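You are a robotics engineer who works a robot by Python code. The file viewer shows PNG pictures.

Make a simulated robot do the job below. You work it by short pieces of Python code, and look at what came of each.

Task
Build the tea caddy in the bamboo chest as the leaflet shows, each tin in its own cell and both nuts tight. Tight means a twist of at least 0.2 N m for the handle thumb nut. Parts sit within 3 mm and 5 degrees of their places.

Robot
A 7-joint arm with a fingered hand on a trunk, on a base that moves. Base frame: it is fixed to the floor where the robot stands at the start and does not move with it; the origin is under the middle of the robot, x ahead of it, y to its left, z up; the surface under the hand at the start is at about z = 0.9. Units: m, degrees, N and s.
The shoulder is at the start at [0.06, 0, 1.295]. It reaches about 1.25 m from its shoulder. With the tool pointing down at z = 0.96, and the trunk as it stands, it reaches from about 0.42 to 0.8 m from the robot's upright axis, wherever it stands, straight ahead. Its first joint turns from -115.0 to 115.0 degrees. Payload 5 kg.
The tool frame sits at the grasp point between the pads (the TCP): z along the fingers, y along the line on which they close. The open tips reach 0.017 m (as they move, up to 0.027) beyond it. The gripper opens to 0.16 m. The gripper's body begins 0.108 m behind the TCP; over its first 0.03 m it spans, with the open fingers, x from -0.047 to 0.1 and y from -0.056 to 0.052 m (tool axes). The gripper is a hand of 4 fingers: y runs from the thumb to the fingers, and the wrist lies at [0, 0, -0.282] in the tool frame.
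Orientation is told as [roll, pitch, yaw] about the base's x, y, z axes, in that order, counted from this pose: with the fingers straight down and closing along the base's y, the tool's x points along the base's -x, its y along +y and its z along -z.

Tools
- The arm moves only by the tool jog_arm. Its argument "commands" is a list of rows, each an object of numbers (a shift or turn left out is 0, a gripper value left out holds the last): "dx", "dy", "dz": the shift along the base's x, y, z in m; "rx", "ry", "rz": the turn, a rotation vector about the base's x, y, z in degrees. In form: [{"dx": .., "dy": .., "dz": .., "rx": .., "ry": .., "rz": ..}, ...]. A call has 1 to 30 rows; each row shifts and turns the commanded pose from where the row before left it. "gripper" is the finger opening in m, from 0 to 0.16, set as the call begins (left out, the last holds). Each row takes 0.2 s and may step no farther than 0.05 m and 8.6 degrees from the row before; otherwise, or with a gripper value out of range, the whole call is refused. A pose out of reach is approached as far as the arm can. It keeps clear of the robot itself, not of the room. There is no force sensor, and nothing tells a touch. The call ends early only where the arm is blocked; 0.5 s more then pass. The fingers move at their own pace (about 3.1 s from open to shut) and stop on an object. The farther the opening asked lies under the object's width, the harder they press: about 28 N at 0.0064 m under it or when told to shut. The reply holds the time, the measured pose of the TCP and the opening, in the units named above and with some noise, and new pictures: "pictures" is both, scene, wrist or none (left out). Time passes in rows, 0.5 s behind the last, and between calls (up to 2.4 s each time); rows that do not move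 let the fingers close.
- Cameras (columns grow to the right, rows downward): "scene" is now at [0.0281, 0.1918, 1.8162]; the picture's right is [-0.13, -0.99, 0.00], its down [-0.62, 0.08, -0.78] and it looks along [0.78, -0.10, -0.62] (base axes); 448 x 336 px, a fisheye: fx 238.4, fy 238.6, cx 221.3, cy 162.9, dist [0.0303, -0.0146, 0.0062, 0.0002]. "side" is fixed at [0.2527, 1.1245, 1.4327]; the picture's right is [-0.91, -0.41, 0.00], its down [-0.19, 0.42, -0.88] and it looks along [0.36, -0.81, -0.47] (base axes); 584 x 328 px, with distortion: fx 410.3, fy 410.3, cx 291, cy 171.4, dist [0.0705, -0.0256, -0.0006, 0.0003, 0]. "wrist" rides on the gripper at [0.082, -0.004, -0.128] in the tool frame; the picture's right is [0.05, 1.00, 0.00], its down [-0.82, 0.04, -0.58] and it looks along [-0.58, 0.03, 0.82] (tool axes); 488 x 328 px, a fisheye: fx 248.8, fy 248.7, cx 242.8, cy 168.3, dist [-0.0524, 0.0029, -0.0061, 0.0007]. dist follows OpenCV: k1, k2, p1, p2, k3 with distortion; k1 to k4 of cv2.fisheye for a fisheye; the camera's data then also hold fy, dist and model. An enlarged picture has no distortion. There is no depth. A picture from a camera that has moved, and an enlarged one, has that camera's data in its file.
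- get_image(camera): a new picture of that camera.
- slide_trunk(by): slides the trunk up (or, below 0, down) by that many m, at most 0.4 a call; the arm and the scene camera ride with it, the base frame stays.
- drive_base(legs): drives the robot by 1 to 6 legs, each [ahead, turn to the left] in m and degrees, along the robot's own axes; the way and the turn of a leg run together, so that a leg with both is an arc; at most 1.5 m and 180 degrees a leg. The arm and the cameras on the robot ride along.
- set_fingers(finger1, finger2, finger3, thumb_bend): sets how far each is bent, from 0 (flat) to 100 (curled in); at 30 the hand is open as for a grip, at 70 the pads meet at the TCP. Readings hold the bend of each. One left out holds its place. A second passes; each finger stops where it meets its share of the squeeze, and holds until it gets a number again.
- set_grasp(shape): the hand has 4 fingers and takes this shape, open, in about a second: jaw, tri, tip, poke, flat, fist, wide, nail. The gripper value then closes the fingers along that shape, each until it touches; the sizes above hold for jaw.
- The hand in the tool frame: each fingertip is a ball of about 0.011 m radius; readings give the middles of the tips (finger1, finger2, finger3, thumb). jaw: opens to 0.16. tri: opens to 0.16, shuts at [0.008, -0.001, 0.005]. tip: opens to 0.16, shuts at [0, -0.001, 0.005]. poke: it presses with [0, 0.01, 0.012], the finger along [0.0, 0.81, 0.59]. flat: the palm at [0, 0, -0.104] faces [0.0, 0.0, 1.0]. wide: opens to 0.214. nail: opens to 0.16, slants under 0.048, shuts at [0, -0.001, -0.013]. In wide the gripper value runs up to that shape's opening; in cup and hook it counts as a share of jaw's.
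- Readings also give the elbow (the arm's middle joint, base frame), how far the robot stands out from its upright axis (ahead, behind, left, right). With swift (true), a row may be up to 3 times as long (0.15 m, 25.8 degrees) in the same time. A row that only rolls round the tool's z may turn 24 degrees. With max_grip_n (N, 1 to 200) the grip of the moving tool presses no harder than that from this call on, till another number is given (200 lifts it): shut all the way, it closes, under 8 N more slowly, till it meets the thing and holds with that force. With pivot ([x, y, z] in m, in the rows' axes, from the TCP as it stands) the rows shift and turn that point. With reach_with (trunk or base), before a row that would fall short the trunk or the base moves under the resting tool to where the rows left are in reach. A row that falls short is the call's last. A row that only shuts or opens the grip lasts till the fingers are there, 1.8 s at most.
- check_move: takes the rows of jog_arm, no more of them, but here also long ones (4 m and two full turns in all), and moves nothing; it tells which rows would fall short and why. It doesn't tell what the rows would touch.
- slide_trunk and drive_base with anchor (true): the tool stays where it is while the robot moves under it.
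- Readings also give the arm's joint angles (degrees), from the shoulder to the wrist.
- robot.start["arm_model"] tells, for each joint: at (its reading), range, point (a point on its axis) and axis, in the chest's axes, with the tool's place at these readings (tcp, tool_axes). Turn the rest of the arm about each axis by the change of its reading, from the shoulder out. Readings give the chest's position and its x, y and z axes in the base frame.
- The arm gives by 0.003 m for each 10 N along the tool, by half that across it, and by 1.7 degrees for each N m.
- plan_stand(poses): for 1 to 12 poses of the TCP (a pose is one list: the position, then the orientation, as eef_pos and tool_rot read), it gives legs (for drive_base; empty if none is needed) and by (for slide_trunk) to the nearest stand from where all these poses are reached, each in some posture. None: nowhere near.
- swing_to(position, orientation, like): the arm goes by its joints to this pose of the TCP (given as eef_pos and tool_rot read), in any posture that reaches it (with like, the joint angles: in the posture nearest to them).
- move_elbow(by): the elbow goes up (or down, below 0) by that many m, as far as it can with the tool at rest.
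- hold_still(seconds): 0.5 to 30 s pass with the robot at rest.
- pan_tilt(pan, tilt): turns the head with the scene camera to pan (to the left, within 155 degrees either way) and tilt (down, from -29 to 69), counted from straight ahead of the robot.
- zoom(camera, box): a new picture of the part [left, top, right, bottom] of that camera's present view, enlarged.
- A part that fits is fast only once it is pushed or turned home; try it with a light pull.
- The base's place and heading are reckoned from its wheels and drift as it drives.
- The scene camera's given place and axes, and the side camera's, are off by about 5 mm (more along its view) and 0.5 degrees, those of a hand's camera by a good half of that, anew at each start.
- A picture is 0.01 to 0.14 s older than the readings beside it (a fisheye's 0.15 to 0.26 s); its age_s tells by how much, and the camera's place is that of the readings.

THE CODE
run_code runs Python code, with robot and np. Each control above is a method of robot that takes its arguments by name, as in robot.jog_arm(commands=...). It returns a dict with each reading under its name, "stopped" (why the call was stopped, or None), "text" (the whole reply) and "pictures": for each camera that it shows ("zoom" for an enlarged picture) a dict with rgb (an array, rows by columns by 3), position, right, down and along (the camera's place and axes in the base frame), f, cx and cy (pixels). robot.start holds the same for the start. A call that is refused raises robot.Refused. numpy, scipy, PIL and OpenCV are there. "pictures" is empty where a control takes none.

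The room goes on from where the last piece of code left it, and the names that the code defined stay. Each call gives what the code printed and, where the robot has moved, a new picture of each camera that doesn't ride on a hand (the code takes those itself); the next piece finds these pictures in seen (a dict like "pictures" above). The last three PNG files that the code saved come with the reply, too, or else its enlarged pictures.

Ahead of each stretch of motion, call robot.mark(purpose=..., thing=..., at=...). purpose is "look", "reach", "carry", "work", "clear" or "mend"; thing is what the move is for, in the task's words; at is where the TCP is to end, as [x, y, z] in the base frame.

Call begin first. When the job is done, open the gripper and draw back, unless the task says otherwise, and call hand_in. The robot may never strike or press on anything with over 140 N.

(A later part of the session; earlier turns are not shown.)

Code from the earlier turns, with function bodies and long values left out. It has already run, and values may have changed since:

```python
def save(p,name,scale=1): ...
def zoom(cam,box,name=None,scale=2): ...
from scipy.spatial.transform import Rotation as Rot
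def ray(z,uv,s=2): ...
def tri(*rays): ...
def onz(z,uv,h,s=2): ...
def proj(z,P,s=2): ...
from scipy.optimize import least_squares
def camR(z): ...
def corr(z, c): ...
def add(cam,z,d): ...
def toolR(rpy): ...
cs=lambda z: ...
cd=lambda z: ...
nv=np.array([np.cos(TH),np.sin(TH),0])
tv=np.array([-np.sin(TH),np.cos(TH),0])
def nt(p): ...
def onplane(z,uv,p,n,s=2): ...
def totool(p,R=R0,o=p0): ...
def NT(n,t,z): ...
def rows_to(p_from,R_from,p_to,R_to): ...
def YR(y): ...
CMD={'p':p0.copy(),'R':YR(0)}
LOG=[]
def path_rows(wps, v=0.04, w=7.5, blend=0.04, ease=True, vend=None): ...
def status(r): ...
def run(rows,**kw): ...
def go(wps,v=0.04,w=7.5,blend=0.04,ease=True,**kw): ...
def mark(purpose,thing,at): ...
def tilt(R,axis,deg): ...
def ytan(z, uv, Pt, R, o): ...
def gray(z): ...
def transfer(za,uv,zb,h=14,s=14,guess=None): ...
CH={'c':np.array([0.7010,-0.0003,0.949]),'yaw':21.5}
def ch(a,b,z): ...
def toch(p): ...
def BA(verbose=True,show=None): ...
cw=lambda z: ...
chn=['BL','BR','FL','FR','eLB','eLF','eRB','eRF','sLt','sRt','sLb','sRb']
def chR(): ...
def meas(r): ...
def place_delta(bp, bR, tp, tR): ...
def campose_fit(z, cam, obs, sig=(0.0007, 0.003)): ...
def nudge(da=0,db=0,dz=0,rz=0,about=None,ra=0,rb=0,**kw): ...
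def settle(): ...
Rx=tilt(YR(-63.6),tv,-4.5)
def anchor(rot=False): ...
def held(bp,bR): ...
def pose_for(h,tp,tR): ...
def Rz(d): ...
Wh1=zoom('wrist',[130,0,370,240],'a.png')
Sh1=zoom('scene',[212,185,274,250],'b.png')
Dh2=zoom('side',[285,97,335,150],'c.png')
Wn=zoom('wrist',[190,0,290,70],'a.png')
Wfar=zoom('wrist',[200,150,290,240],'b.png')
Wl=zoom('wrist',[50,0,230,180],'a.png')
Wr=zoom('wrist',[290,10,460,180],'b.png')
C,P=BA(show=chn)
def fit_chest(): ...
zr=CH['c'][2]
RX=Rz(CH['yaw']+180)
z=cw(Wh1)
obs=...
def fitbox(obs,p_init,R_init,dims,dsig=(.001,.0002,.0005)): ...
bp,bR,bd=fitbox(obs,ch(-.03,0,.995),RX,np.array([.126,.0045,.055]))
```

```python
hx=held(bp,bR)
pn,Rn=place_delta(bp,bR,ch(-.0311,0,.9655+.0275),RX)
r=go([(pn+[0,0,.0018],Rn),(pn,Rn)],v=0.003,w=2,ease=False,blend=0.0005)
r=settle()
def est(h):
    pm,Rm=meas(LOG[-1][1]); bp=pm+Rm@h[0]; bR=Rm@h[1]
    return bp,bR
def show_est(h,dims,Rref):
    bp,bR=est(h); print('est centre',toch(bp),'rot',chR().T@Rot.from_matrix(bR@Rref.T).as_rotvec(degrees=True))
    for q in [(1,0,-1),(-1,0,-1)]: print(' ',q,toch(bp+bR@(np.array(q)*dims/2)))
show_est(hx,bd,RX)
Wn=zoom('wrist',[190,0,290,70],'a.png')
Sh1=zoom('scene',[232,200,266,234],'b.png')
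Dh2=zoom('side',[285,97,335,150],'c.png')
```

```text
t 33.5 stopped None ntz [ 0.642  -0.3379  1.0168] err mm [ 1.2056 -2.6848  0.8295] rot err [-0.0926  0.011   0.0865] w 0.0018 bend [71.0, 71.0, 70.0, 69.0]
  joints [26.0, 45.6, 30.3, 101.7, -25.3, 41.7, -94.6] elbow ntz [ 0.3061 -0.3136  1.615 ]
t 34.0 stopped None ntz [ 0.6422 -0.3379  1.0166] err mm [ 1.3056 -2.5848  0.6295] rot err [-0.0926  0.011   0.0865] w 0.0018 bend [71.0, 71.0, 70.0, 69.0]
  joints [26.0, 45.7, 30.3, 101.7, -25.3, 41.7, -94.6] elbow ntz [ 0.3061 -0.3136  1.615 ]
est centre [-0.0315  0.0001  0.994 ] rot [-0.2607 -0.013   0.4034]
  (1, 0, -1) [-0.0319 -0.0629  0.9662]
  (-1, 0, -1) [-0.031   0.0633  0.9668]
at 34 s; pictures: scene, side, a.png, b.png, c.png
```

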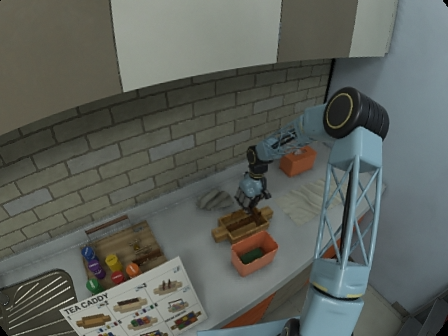

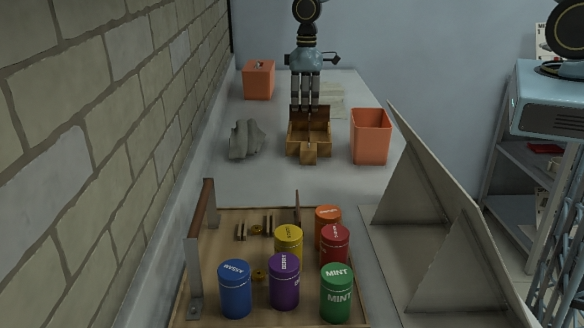

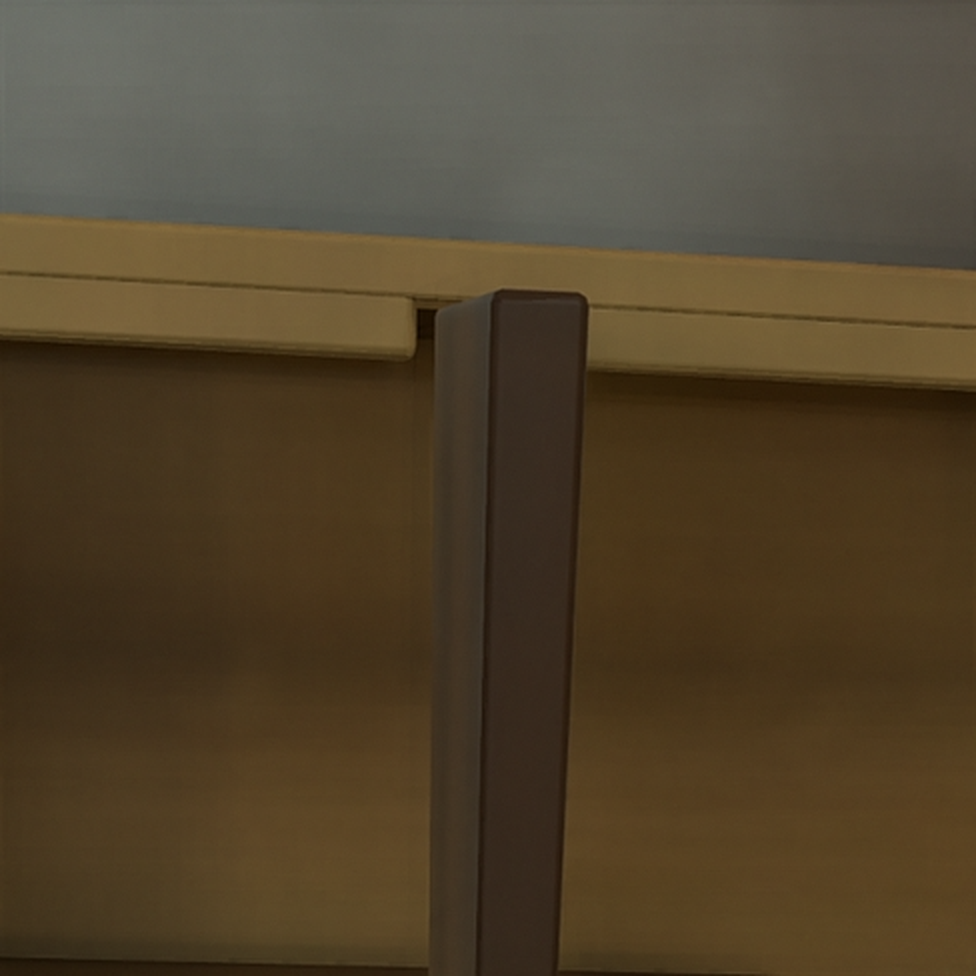

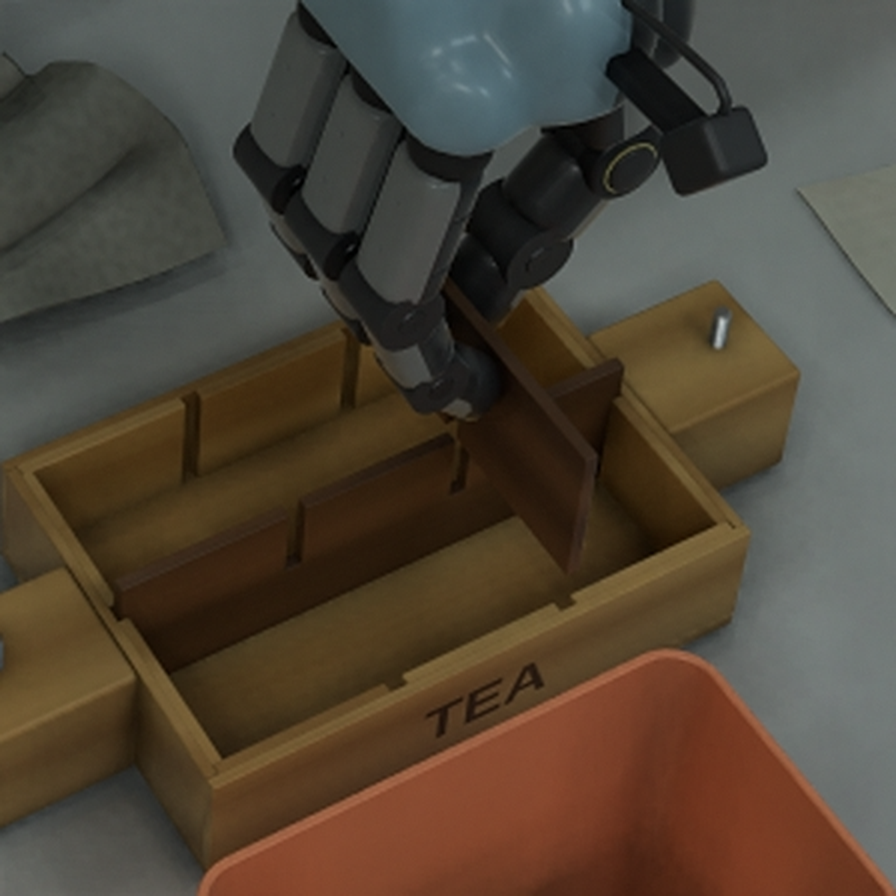

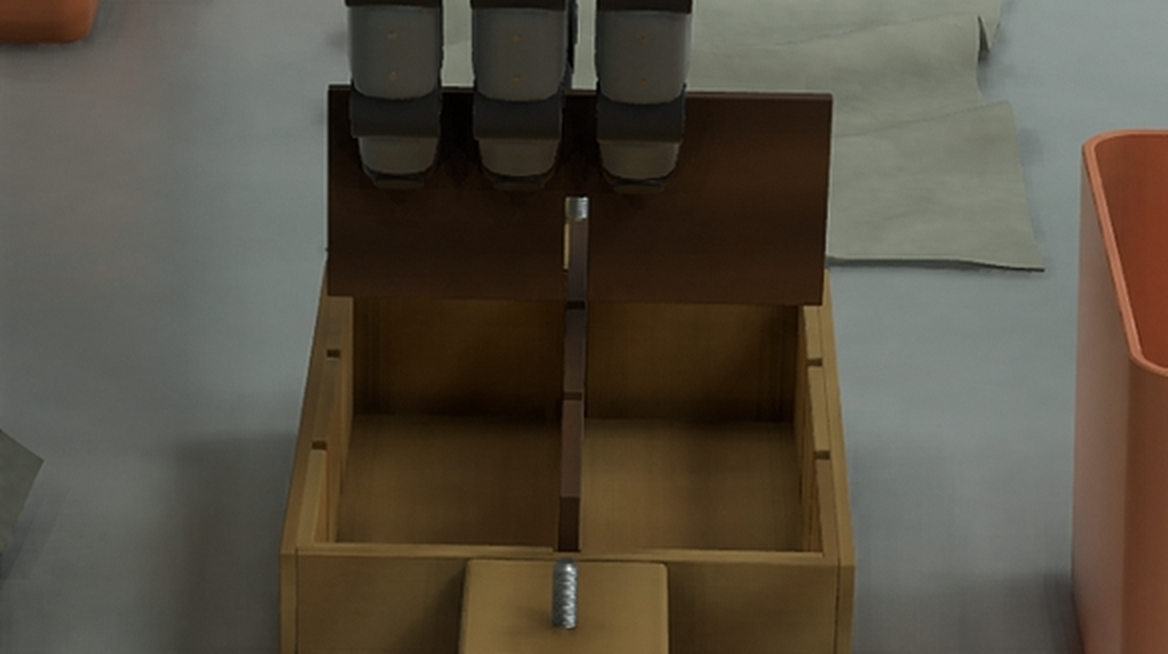

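```python
r=nudge(da=0.0004,dz=-0.014,rz=-0.3,v=0.005)
r=settle()
show_est(hx,bd,RX)
Wn=zoom('wrist',[190,0,290,70],'a.png')
Sh1=zoom('scene',[232,200,266,234],'b.png')
Dh2=zoom('side',[285,97,335,150],'c.png')
```

```text
t 35.1 stopped None ntz [ 0.6408 -0.3371  1.004 ] err mm [-0.1486 -2.8573  2.0295] rot err [-0.1276  0.1052 -0.0135] w 0.0018 bend [71.0, 71.0, 70.0, 69.0]
  joints [25.5, 46.6, 29.6, 101.7, -25.7, 40.6, -93.9] elbow ntz [ 0.3131 -0.3166  1.6078]
t 35.6 stopped None ntz [ 0.641  -0.3371  1.004 ] err mm [ 0.0514 -2.7573  2.0295] rot err [-0.1276  0.1052 -0.0135] w 0.0018 bend [71.0, 71.0, 70.0, 69.0]
  joints [25.5, 46.6, 29.6, 101.7, -25.7, 40.5, -93.9] elbow ntz [ 0.3131 -0.3166  1.6078]
est centre [-0.0307 -0.0012  0.9814] rot [-0.1608 -0.0136  0.0034]
  (1, 0, -1) [-0.0307 -0.0642  0.9537]
  (-1, 0, -1) [-0.0307  0.062   0.9541]
at 36 s; pictures: scene, side, a.png, b.png, c.png
```

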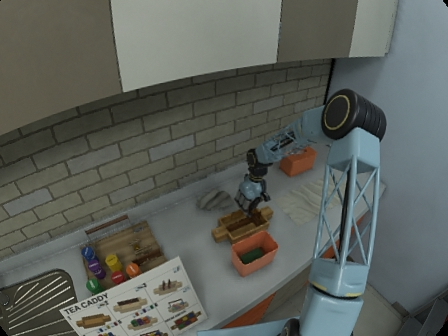

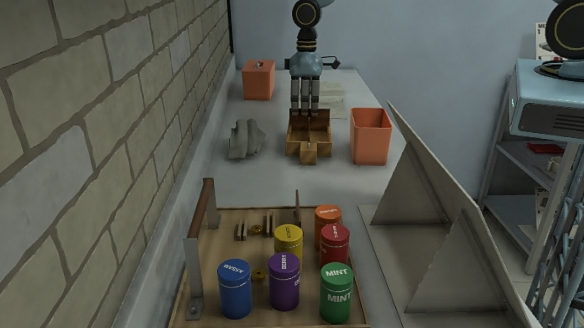

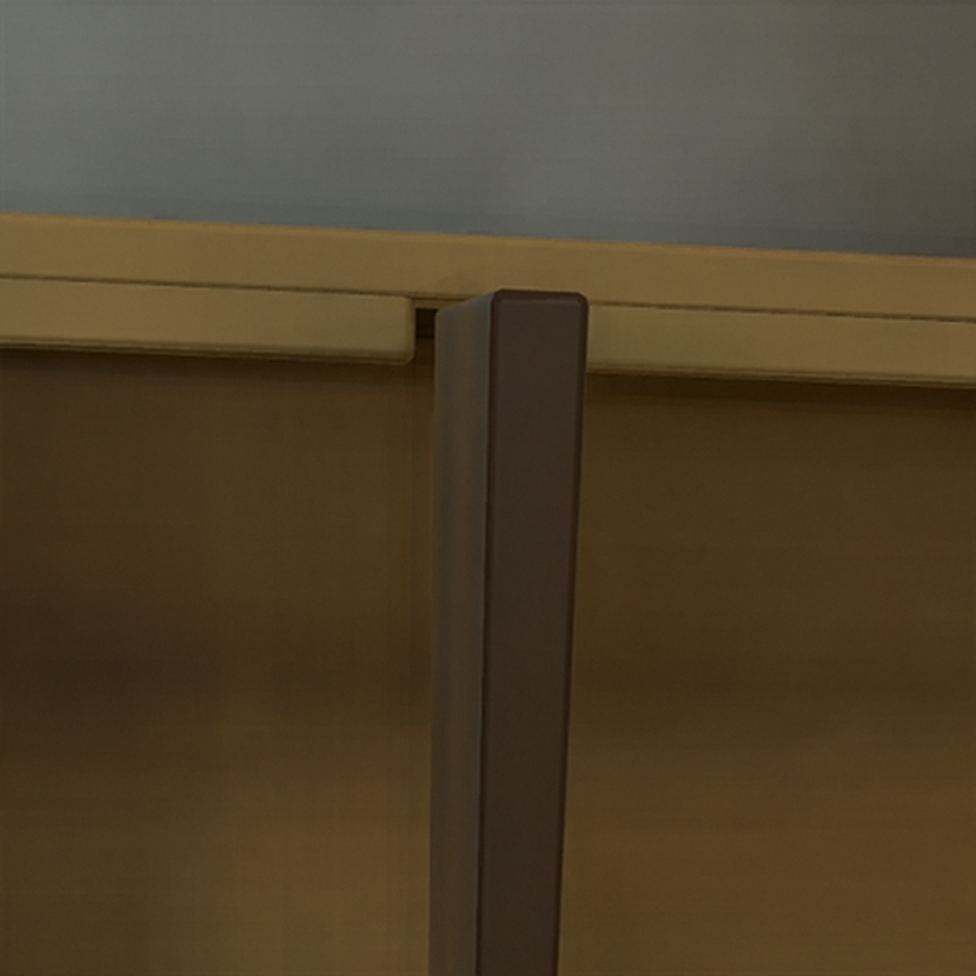

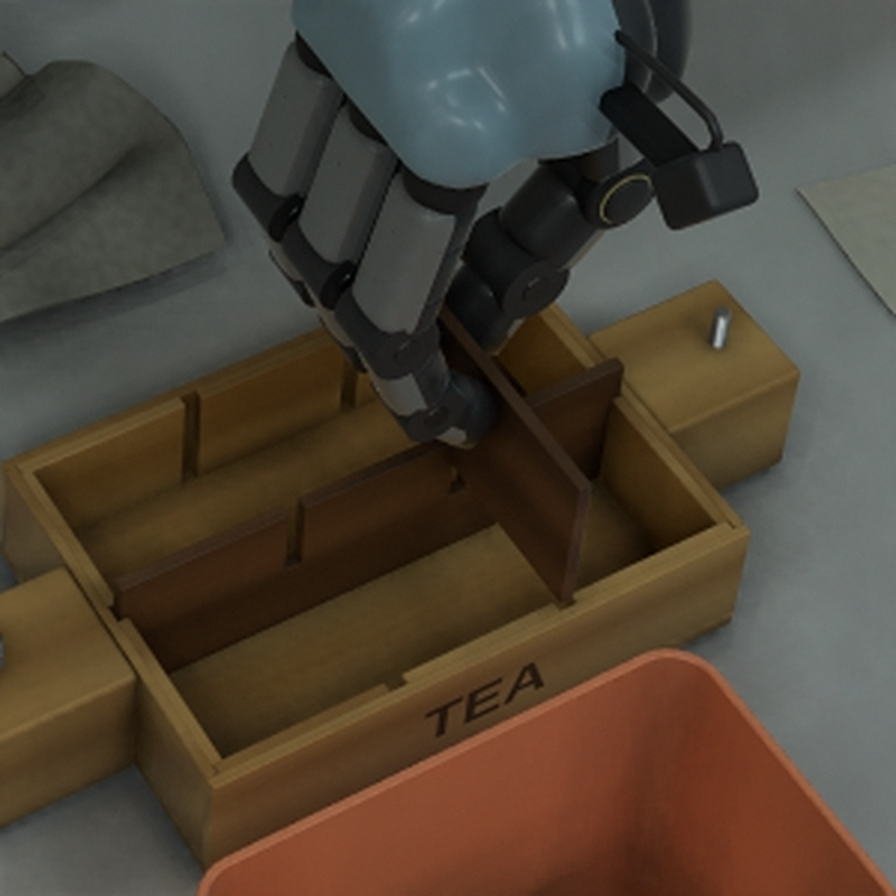

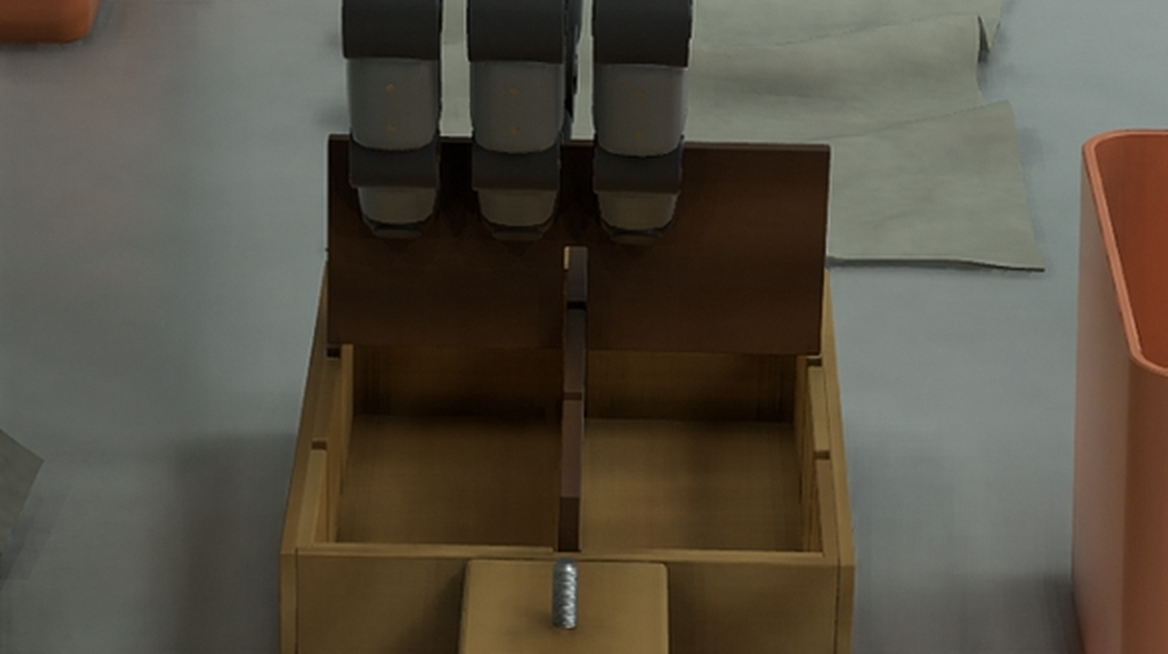

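```python
mark('work','cross divider',CMD['p']-[0,0,.027])
r=nudge(da=-0.0002,dz=-0.0275,v=0.005,ease=True)
Dh2=zoom('side',[285,97,335,150],'a.png')
Wn=zoom('wrist',[130,0,370,240],'b.png')
```

```text
t 37.6 stopped None ntz [ 0.6405 -0.3367  0.9753] err mm [-0.6215 -2.371   0.8295] rot err [-0.1276  0.1052 -0.0135] w 0.0018 bend [71.0, 71.0, 70.0, 69.0]
  joints [24.5, 48.9, 28.2, 101.6, -26.9, 38.3, -93.1] elbow ntz [ 0.3241 -0.3226  1.5968]
at 38 s; pictures: scene, side, a.png, b.png
```

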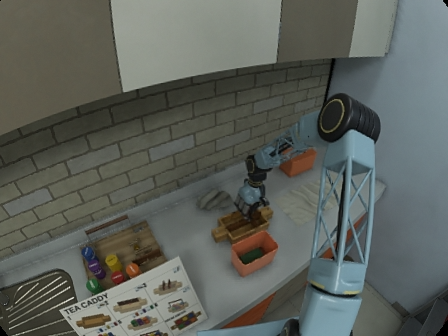

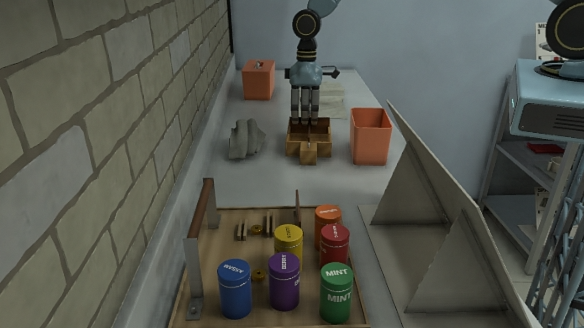

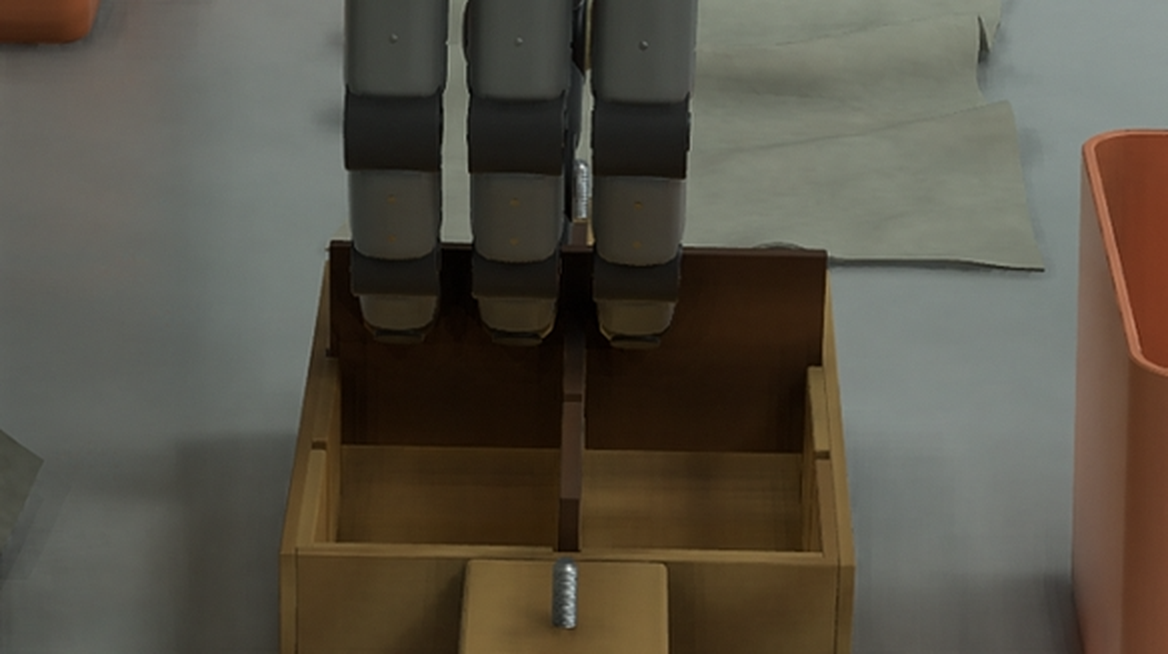

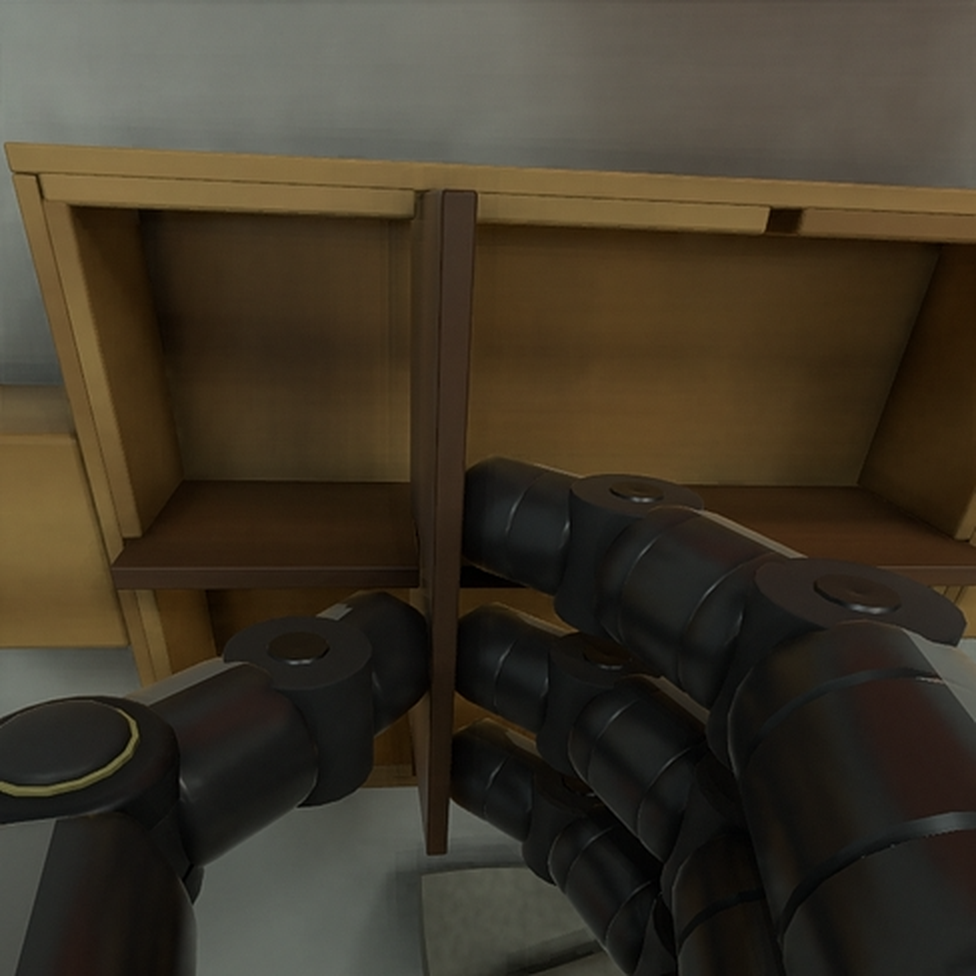

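```python
mark('clear','cross divider',CMD['p']+[0,0,.06])
r=run([{},{}],gripper=0.024)
Dh2=zoom('side',[285,97,335,150],'a.png')
Wn=zoom('wrist',[130,0,370,240],'b.png')
```

```text
t 39.1 stopped None ntz [ 0.6407 -0.3365  0.9752] err mm [-0.5215 -2.171   0.7295] rot err [-0.1276  0.1052 -0.0135] w 0.0247 bend [64.0, 64.0, 64.0, 64.0]
  joints [24.6, 48.9, 28.3, 101.6, -26.9, 38.3, -93.1] elbow ntz [ 0.3241 -0.3226  1.5968]
at 39 s; pictures: scene, side, a.png, b.png
```

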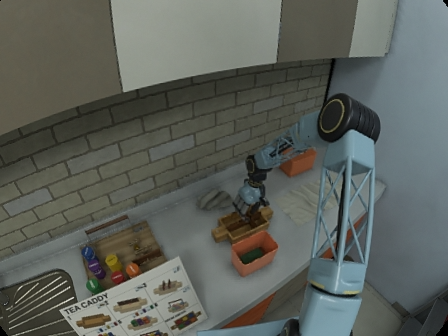

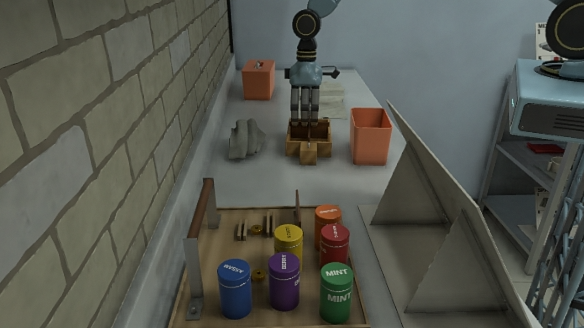

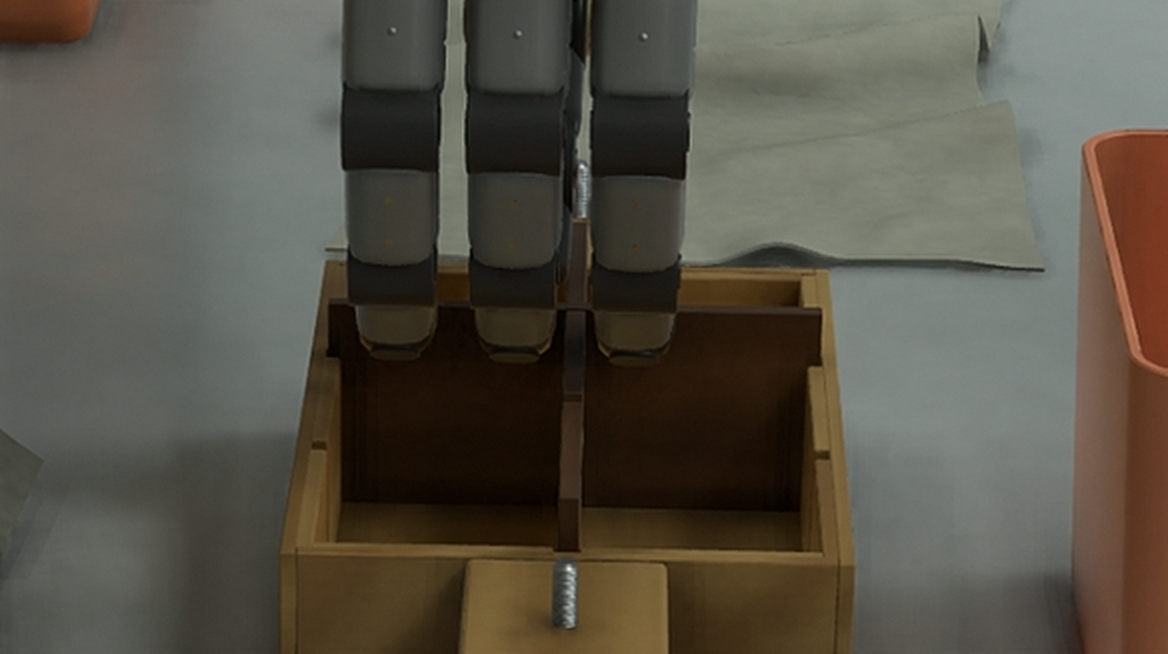

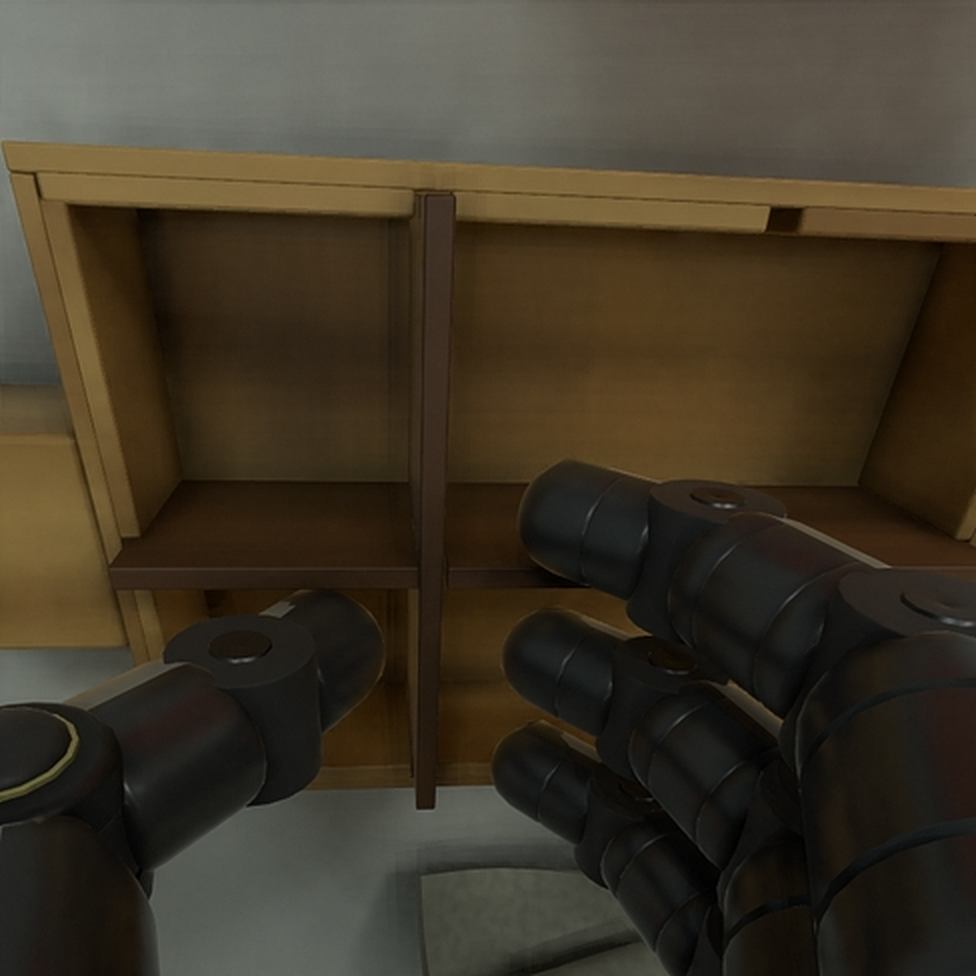

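```python
print(hx[0])
pg=NT(.6845,.137,.960)
mark('reach','cross divider',pg)
r=go([(CMD['p']+[0,0,.065],CMD['R']),(NT(.682,.115,1.04),Rx),(pg-Rx[:,2]*0.03,Rx)],blend=0.04)
Wn=zoom('wrist',[130,0,370,240],'a.png')
Dh2=zoom('side',[235,160,345,250],'c.png')
```

```text
[ 0.0146 -0.0038  0.0223]
t 42.8 stopped None ntz [0.681  0.1365 0.9894] err mm [-0.8521 -0.968  -0.5075] rot err [-0.0162  0.1034 -0.0988] w 0.0244 bend [64.0, 64.0, 64.0, 64.0]
  joints [-39.9, 40.5, 1.4, 109.1, -4.7, 26.2, 18.8] elbow ntz [0.4023 0.0592 1.6468]
at 43 s; pictures: scene, side, a.png, c.png
```

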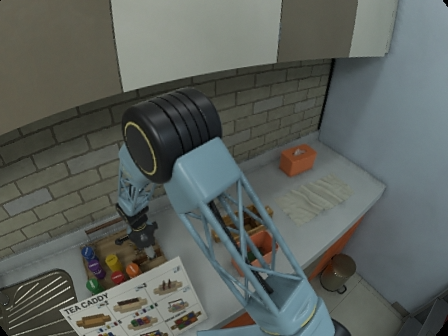

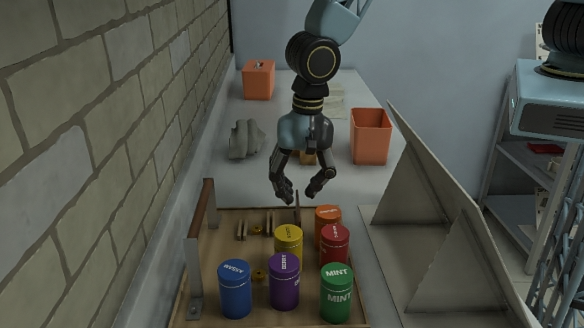

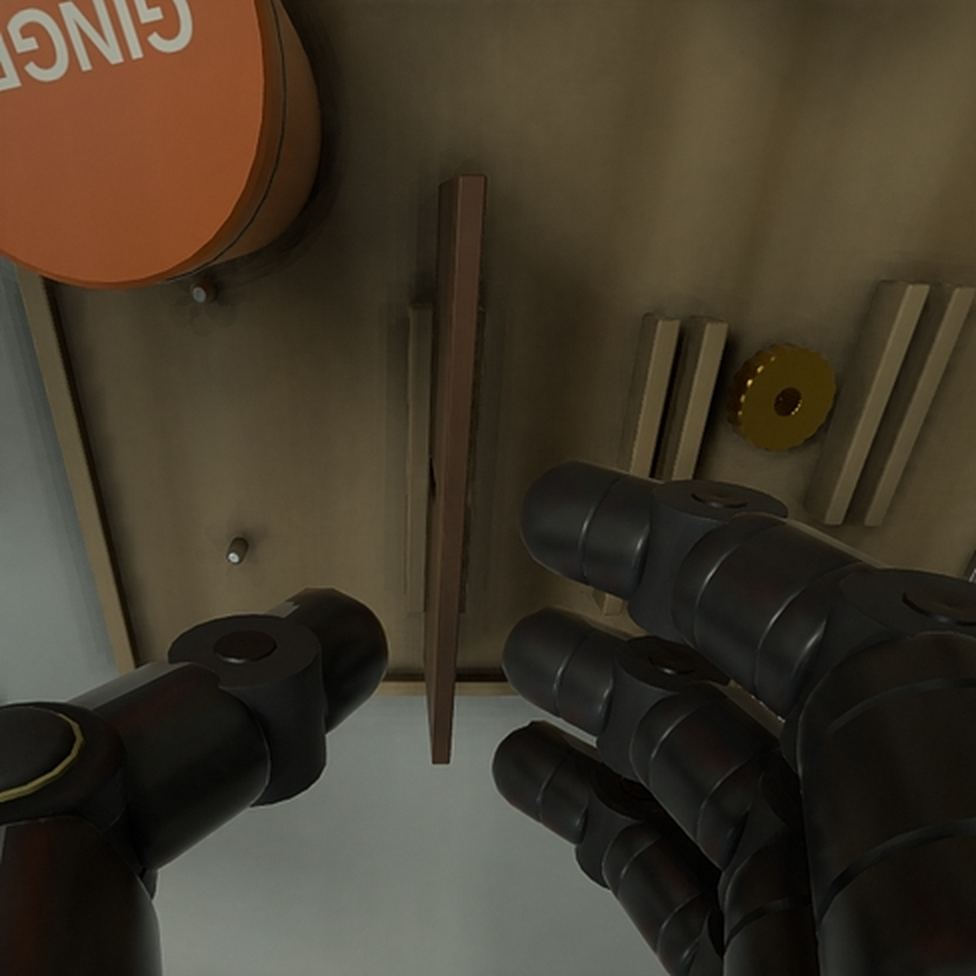

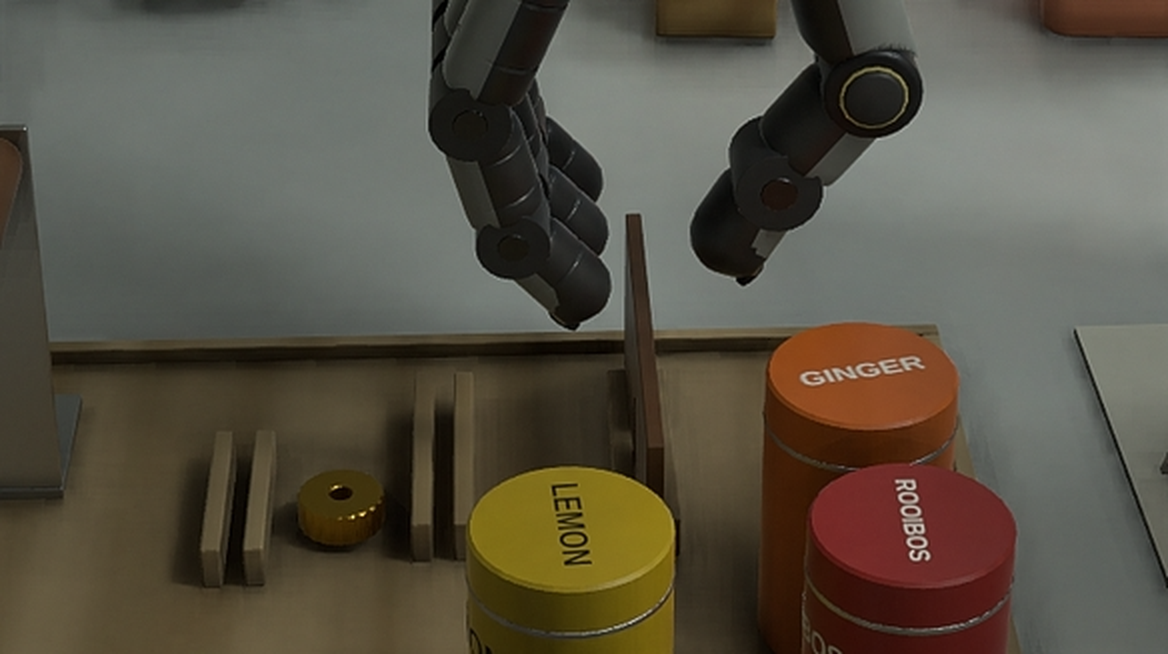

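```python
z=cw(Wn); eL,eR=onz(z,(473,175),.9635),onz(z,(441,764),.9635); print(nt(eL),nt(eR))
pm,Rm=meas(LOG[-1][1]); cen=(eL+eR)/2
d=cen-0.0158*tv+0.0012*nv-[0,0,.0042]-pm   # step that sets the TCP on the divider, from the picture
print(nt(CMD['p']+d))
r=go([(CMD['p']+d,Rx)],v=0.015)
r=run([{}]*2,gripper=0.0,max_grip_n=12); print(r['fingertips'])
h2=(np.array([0.0158,-0.0036,0.0228]),hx[1])
ph,Rh=pose_for(h2,ch(.0305,0,.968+.0275),RX)
mark('carry','cross divider',ph-[0,0,.042])
r=go([(CMD['p']+[0,0,.022],CMD['R'])],v=0.011,ease=False)
r=go([(NT(.683,.115,1.05),CMD['R']),(ph+[0,0,.03],Rh),(ph,Rh)],v=0.04,blend=0.04)
r=settle()
Wh1=zoom('wrist',[90,0,410,240],'a.png')
Sh1=zoom('scene',[212,185,274,250],'b.png')
Dh2=zoom('side',[285,97,335,150],'c.png')
```

```text
[0.6822 0.2162 0.9635] [0.6832 0.0891 0.9635]
[0.6851 0.1373 0.9598]
t 43.8 stopped None ntz [0.6844 0.1366 0.9599] err mm [-0.3518 -0.9655  0.0925] rot err [-0.0608  0.193   0.0012] w 0.0244 bend [64.0, 64.0, 64.0, 64.0]
  joints [-40.0, 43.6, 1.3, 108.3, -4.8, 24.0, 18.8] elbow ntz [0.4186 0.0663 1.6266]
t 45.5 stopped None ntz [0.684  0.1364 0.9601] err mm [-0.5518 -1.2655  0.2925] rot err [-0.0163  0.1034  0.0012] w 0.0012 bend [70.0, 70.0, 70.0, 69.0]
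  joints [-40.0, 43.5, 1.2, 108.4, -4.8, 23.9, 18.8] elbow ntz [0.4186 0.0663 1.6266]
[[0.03, 0.0111, 0.0061], [0.0, 0.01, 0.0062], [-0.0299, 0.0108, 0.0062], [-0.0009, -0.0135, 0.0042]]
t 46.4 stopped None ntz [0.6837 0.1356 0.9813] err mm [-0.4518 -2.1655 -0.5075] rot err [-0.0163  0.1034  0.0012] w 0.0004 bend [70.0, 70.0, 70.0, 69.0]
  joints [-39.9, 41.3, 1.4, 108.8, -4.7, 25.7, 18.7] elbow ntz [0.4038 0.0619 1.6396]
t 50.1 stopped None ntz [ 0.6475 -0.277   1.0178] err mm [-0.616  -0.7333 -0.7374] rot err [-0.068   0.2301 -0.3967] w 0.0003 bend [70.0, 70.0, 70.0, 69.0]
  joints [21.3, 43.7, 29.7, 105.1, -24.5, 39.6, -89.1] elbow ntz [ 0.3227 -0.2847  1.6299]
t 50.6 stopped None ntz [ 0.6478 -0.277   1.0174] err mm [-0.316  -0.6333 -1.1374] rot err [-0.0339  0.1362  0.1033] w 0.0003 bend [70.0, 70.0, 70.0, 69.0]
  joints [21.3, 43.8, 29.8, 105.1, -24.6, 39.6, -89.4] elbow ntz [ 0.3238 -0.2863  1.6252]
at 51 s; pictures: scene, side, a.png, b.png, c.png
```

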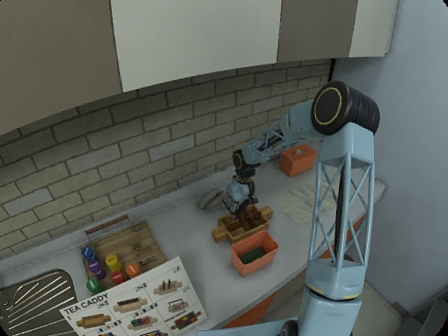

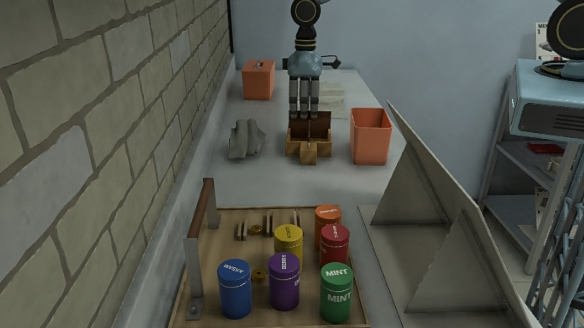

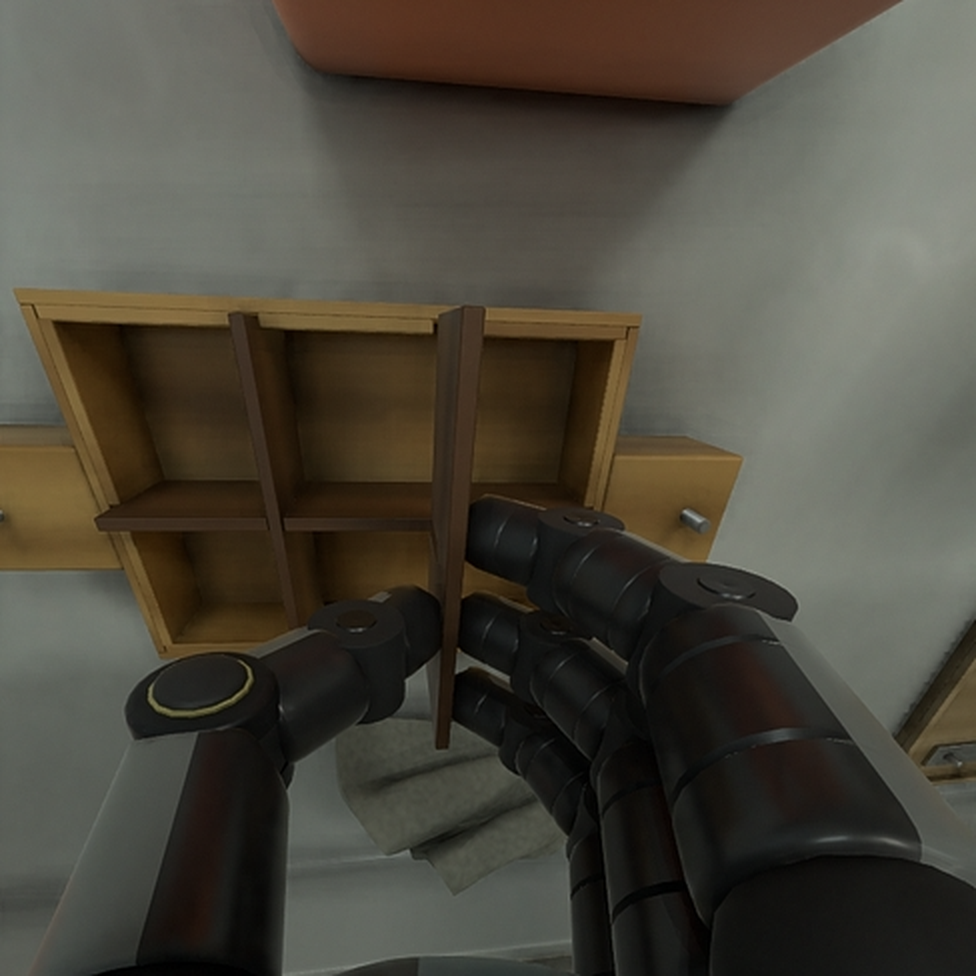

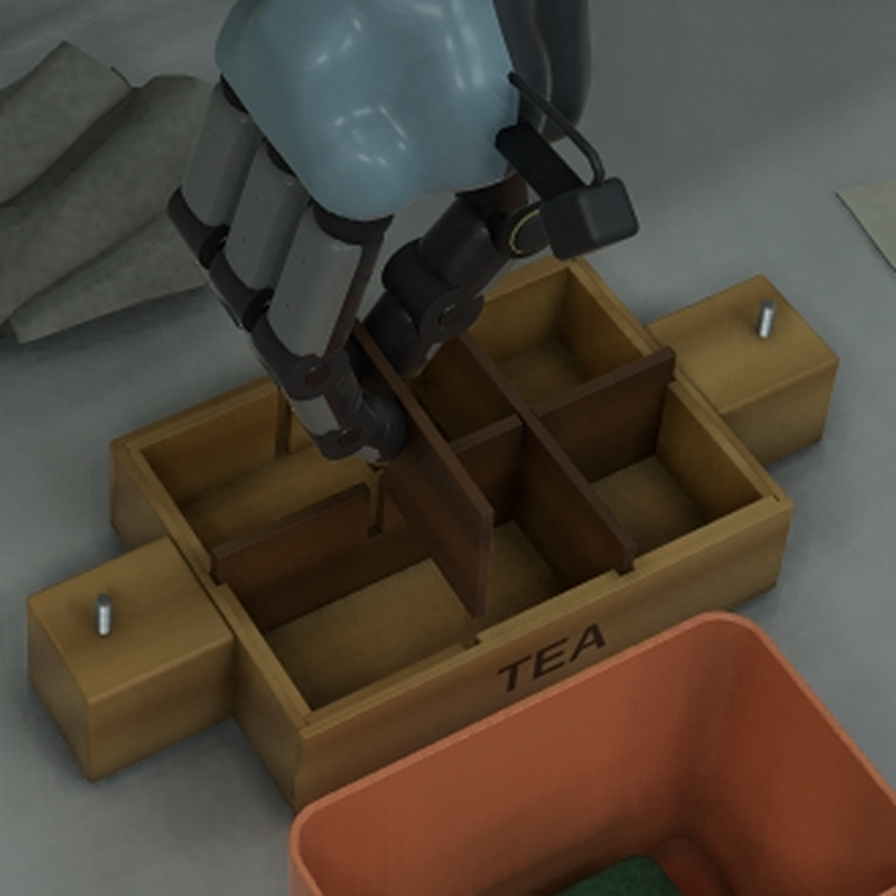

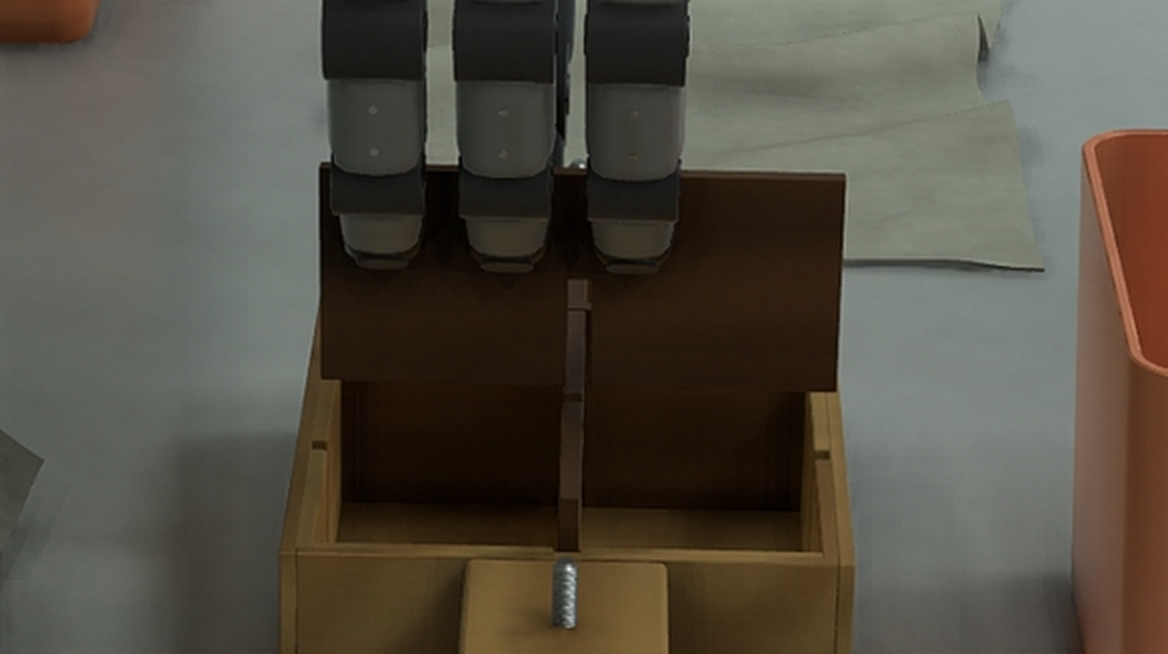

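```python
Wn=zoom('wrist',[190,0,290,70],'a.png')
Wfar=zoom('wrist',[200,150,290,240],'b.png')
dx=campose_fit(None,'wrist',[(Wh1,(14,288),P['FR']),(Wh1,(641,315),P['FL']),(Wh1,(742,457),P['eLF']),(Wh1,(703,526),P['sLt']),(Wh1,(161,658),P['BR']),(Wh1,(689,437),P['eLFb'])],sig=(.0015,.002))
C['K'][tuple(Wh1['position'])]=dx
```

```text
pose fit [ 1.3061  0.7367 -0.4477] [-0.1323 -0.2261  0.2455] [0.142  0.2681 0.1568 0.2651 0.1222 0.5702]
at 51 s; pictures: a.png, b.png
```

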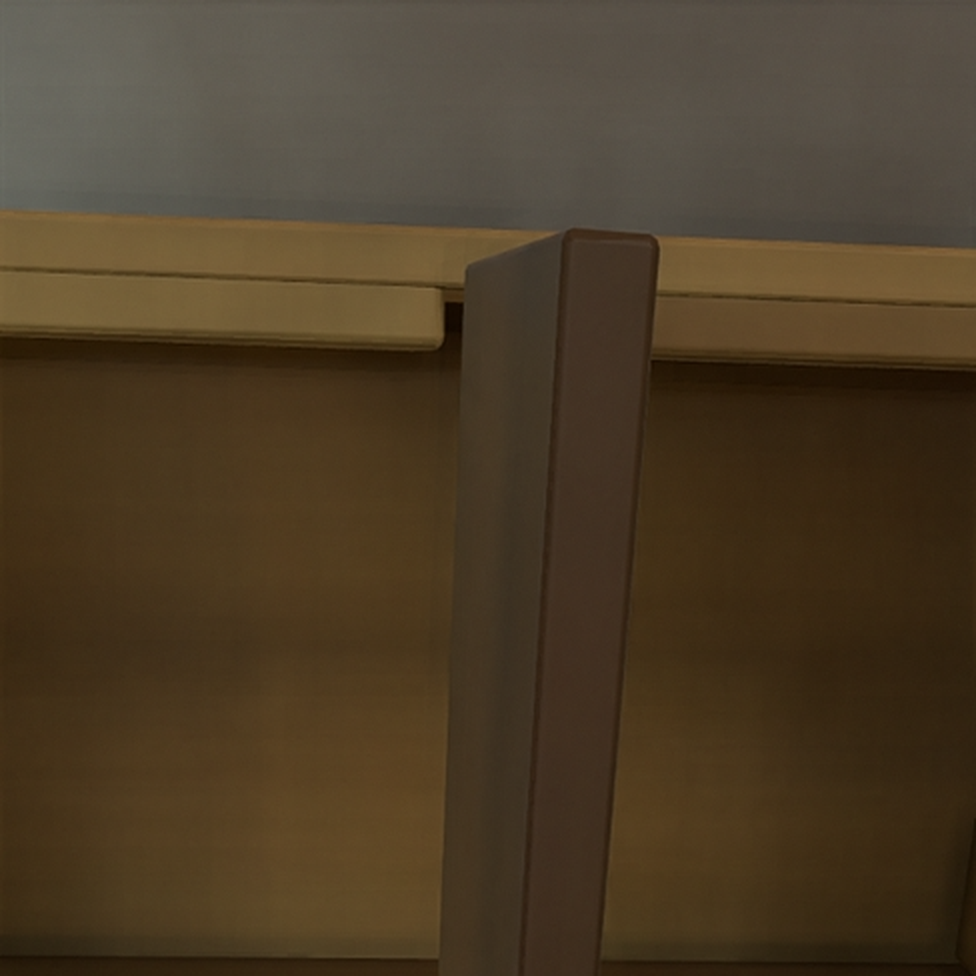

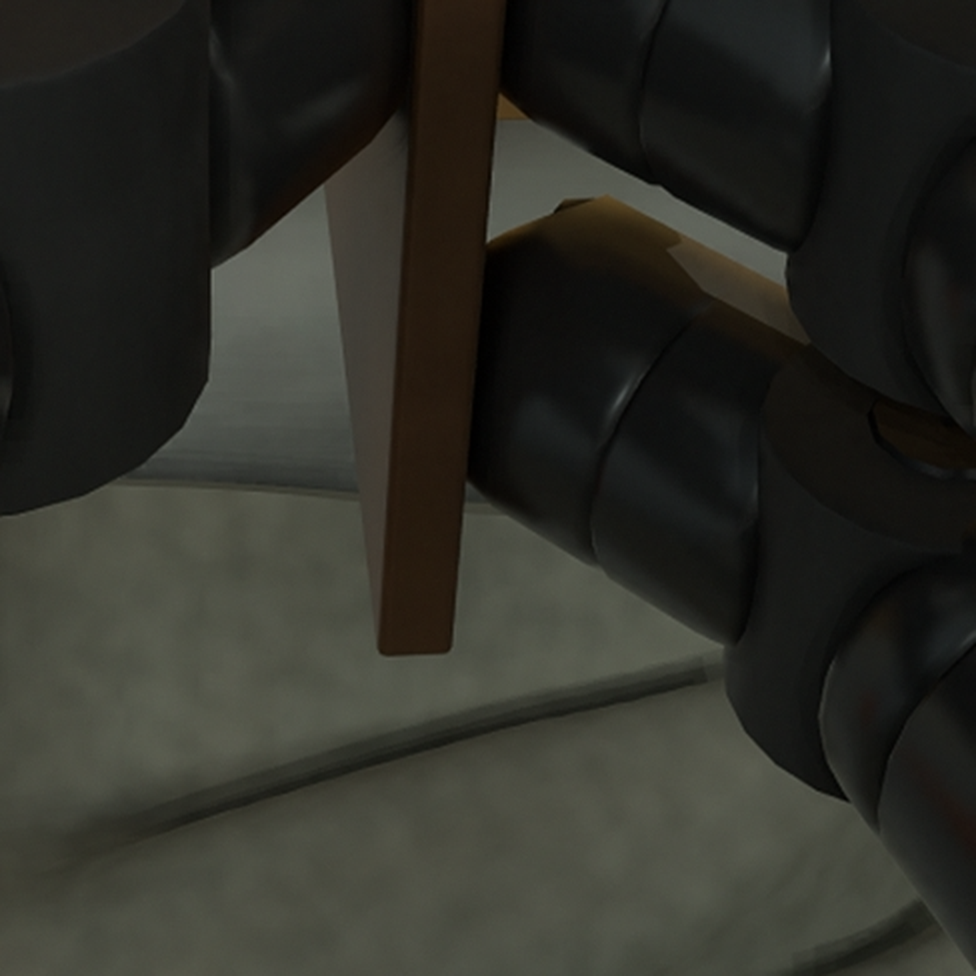

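```python
z=cw(Wn); print('groove right side',toch(onz(z,(444,289),zr)),toch(onz(z,(443,350),zr)))
z=cw(Wh1); print('long ends',[toch(onz(z,uv,zr+.0138)) for uv in [(95,519),(99,531)]],'c1',[toch(onz(z,uv,zr+.0138)) for uv in [(229,313),(244,313)]])
obs=[(cw(Wn),(565,229),(1,1,1)),(cw(Wn),(660,234),(1,-1,1)),(cw(Wn),(466,266),(1,1,-1)),(cw(Wfar),(379,656),(-1,1,1)),(cw(Wfar),(452,654),(-1,-1,1)),(cw(Wfar),(327,200),(-1,1,-1),(-1,1,1)),
 (cd(Dh2),(320,163),(-1,1,1)),(cd(Dh2),(321,378),(-1,-1,-1)),(cd(Dh2),(846,174),(1,1,1)),(cd(Dh2),(837,391),(1,-1,-1)),
 (cs(Sh1),(488,513),(1,0,1)),(cs(Sh1),(475,618),(1,-1,-1))]
bp,bR,bd=fitbox(obs,ch(.03,0,.995),RX,np.array([.126,.0046,.055]))
```

```text
groove right side [ 0.028  -0.064   0.9501] [ 0.0279 -0.06    0.9501]
long ends [array([-0.0944, -0.0019,  0.9639]), array([-0.0948,  0.0025,  0.9639])] c1 [array([-0.0335, -0.0633,  0.9639]), array([-0.0292, -0.0635,  0.9639])]
box res [0.3097 0.7071 0.4674 0.5294 0.4067 0.1648 1.0805 0.5326 0.972  0.7806 0.6564 1.1401] dims [0.1272 0.0047 0.055 ]
 centre [ 0.0296 -0.0013  0.9949] rot (a,-b,z) [ 0.0962  1.4683 -1.7825]
  (1, 0, -1) [ 0.0309 -0.065   0.9675]
  (-1, 0, -1) [0.027  0.0622 0.9673]
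  (1, 0, 1) [ 0.0323 -0.0648  1.0224]
  (-1, 0, 1) [0.0284 0.0623 1.0223]
at 51 s; pictures: none, as the robot has not moved
```

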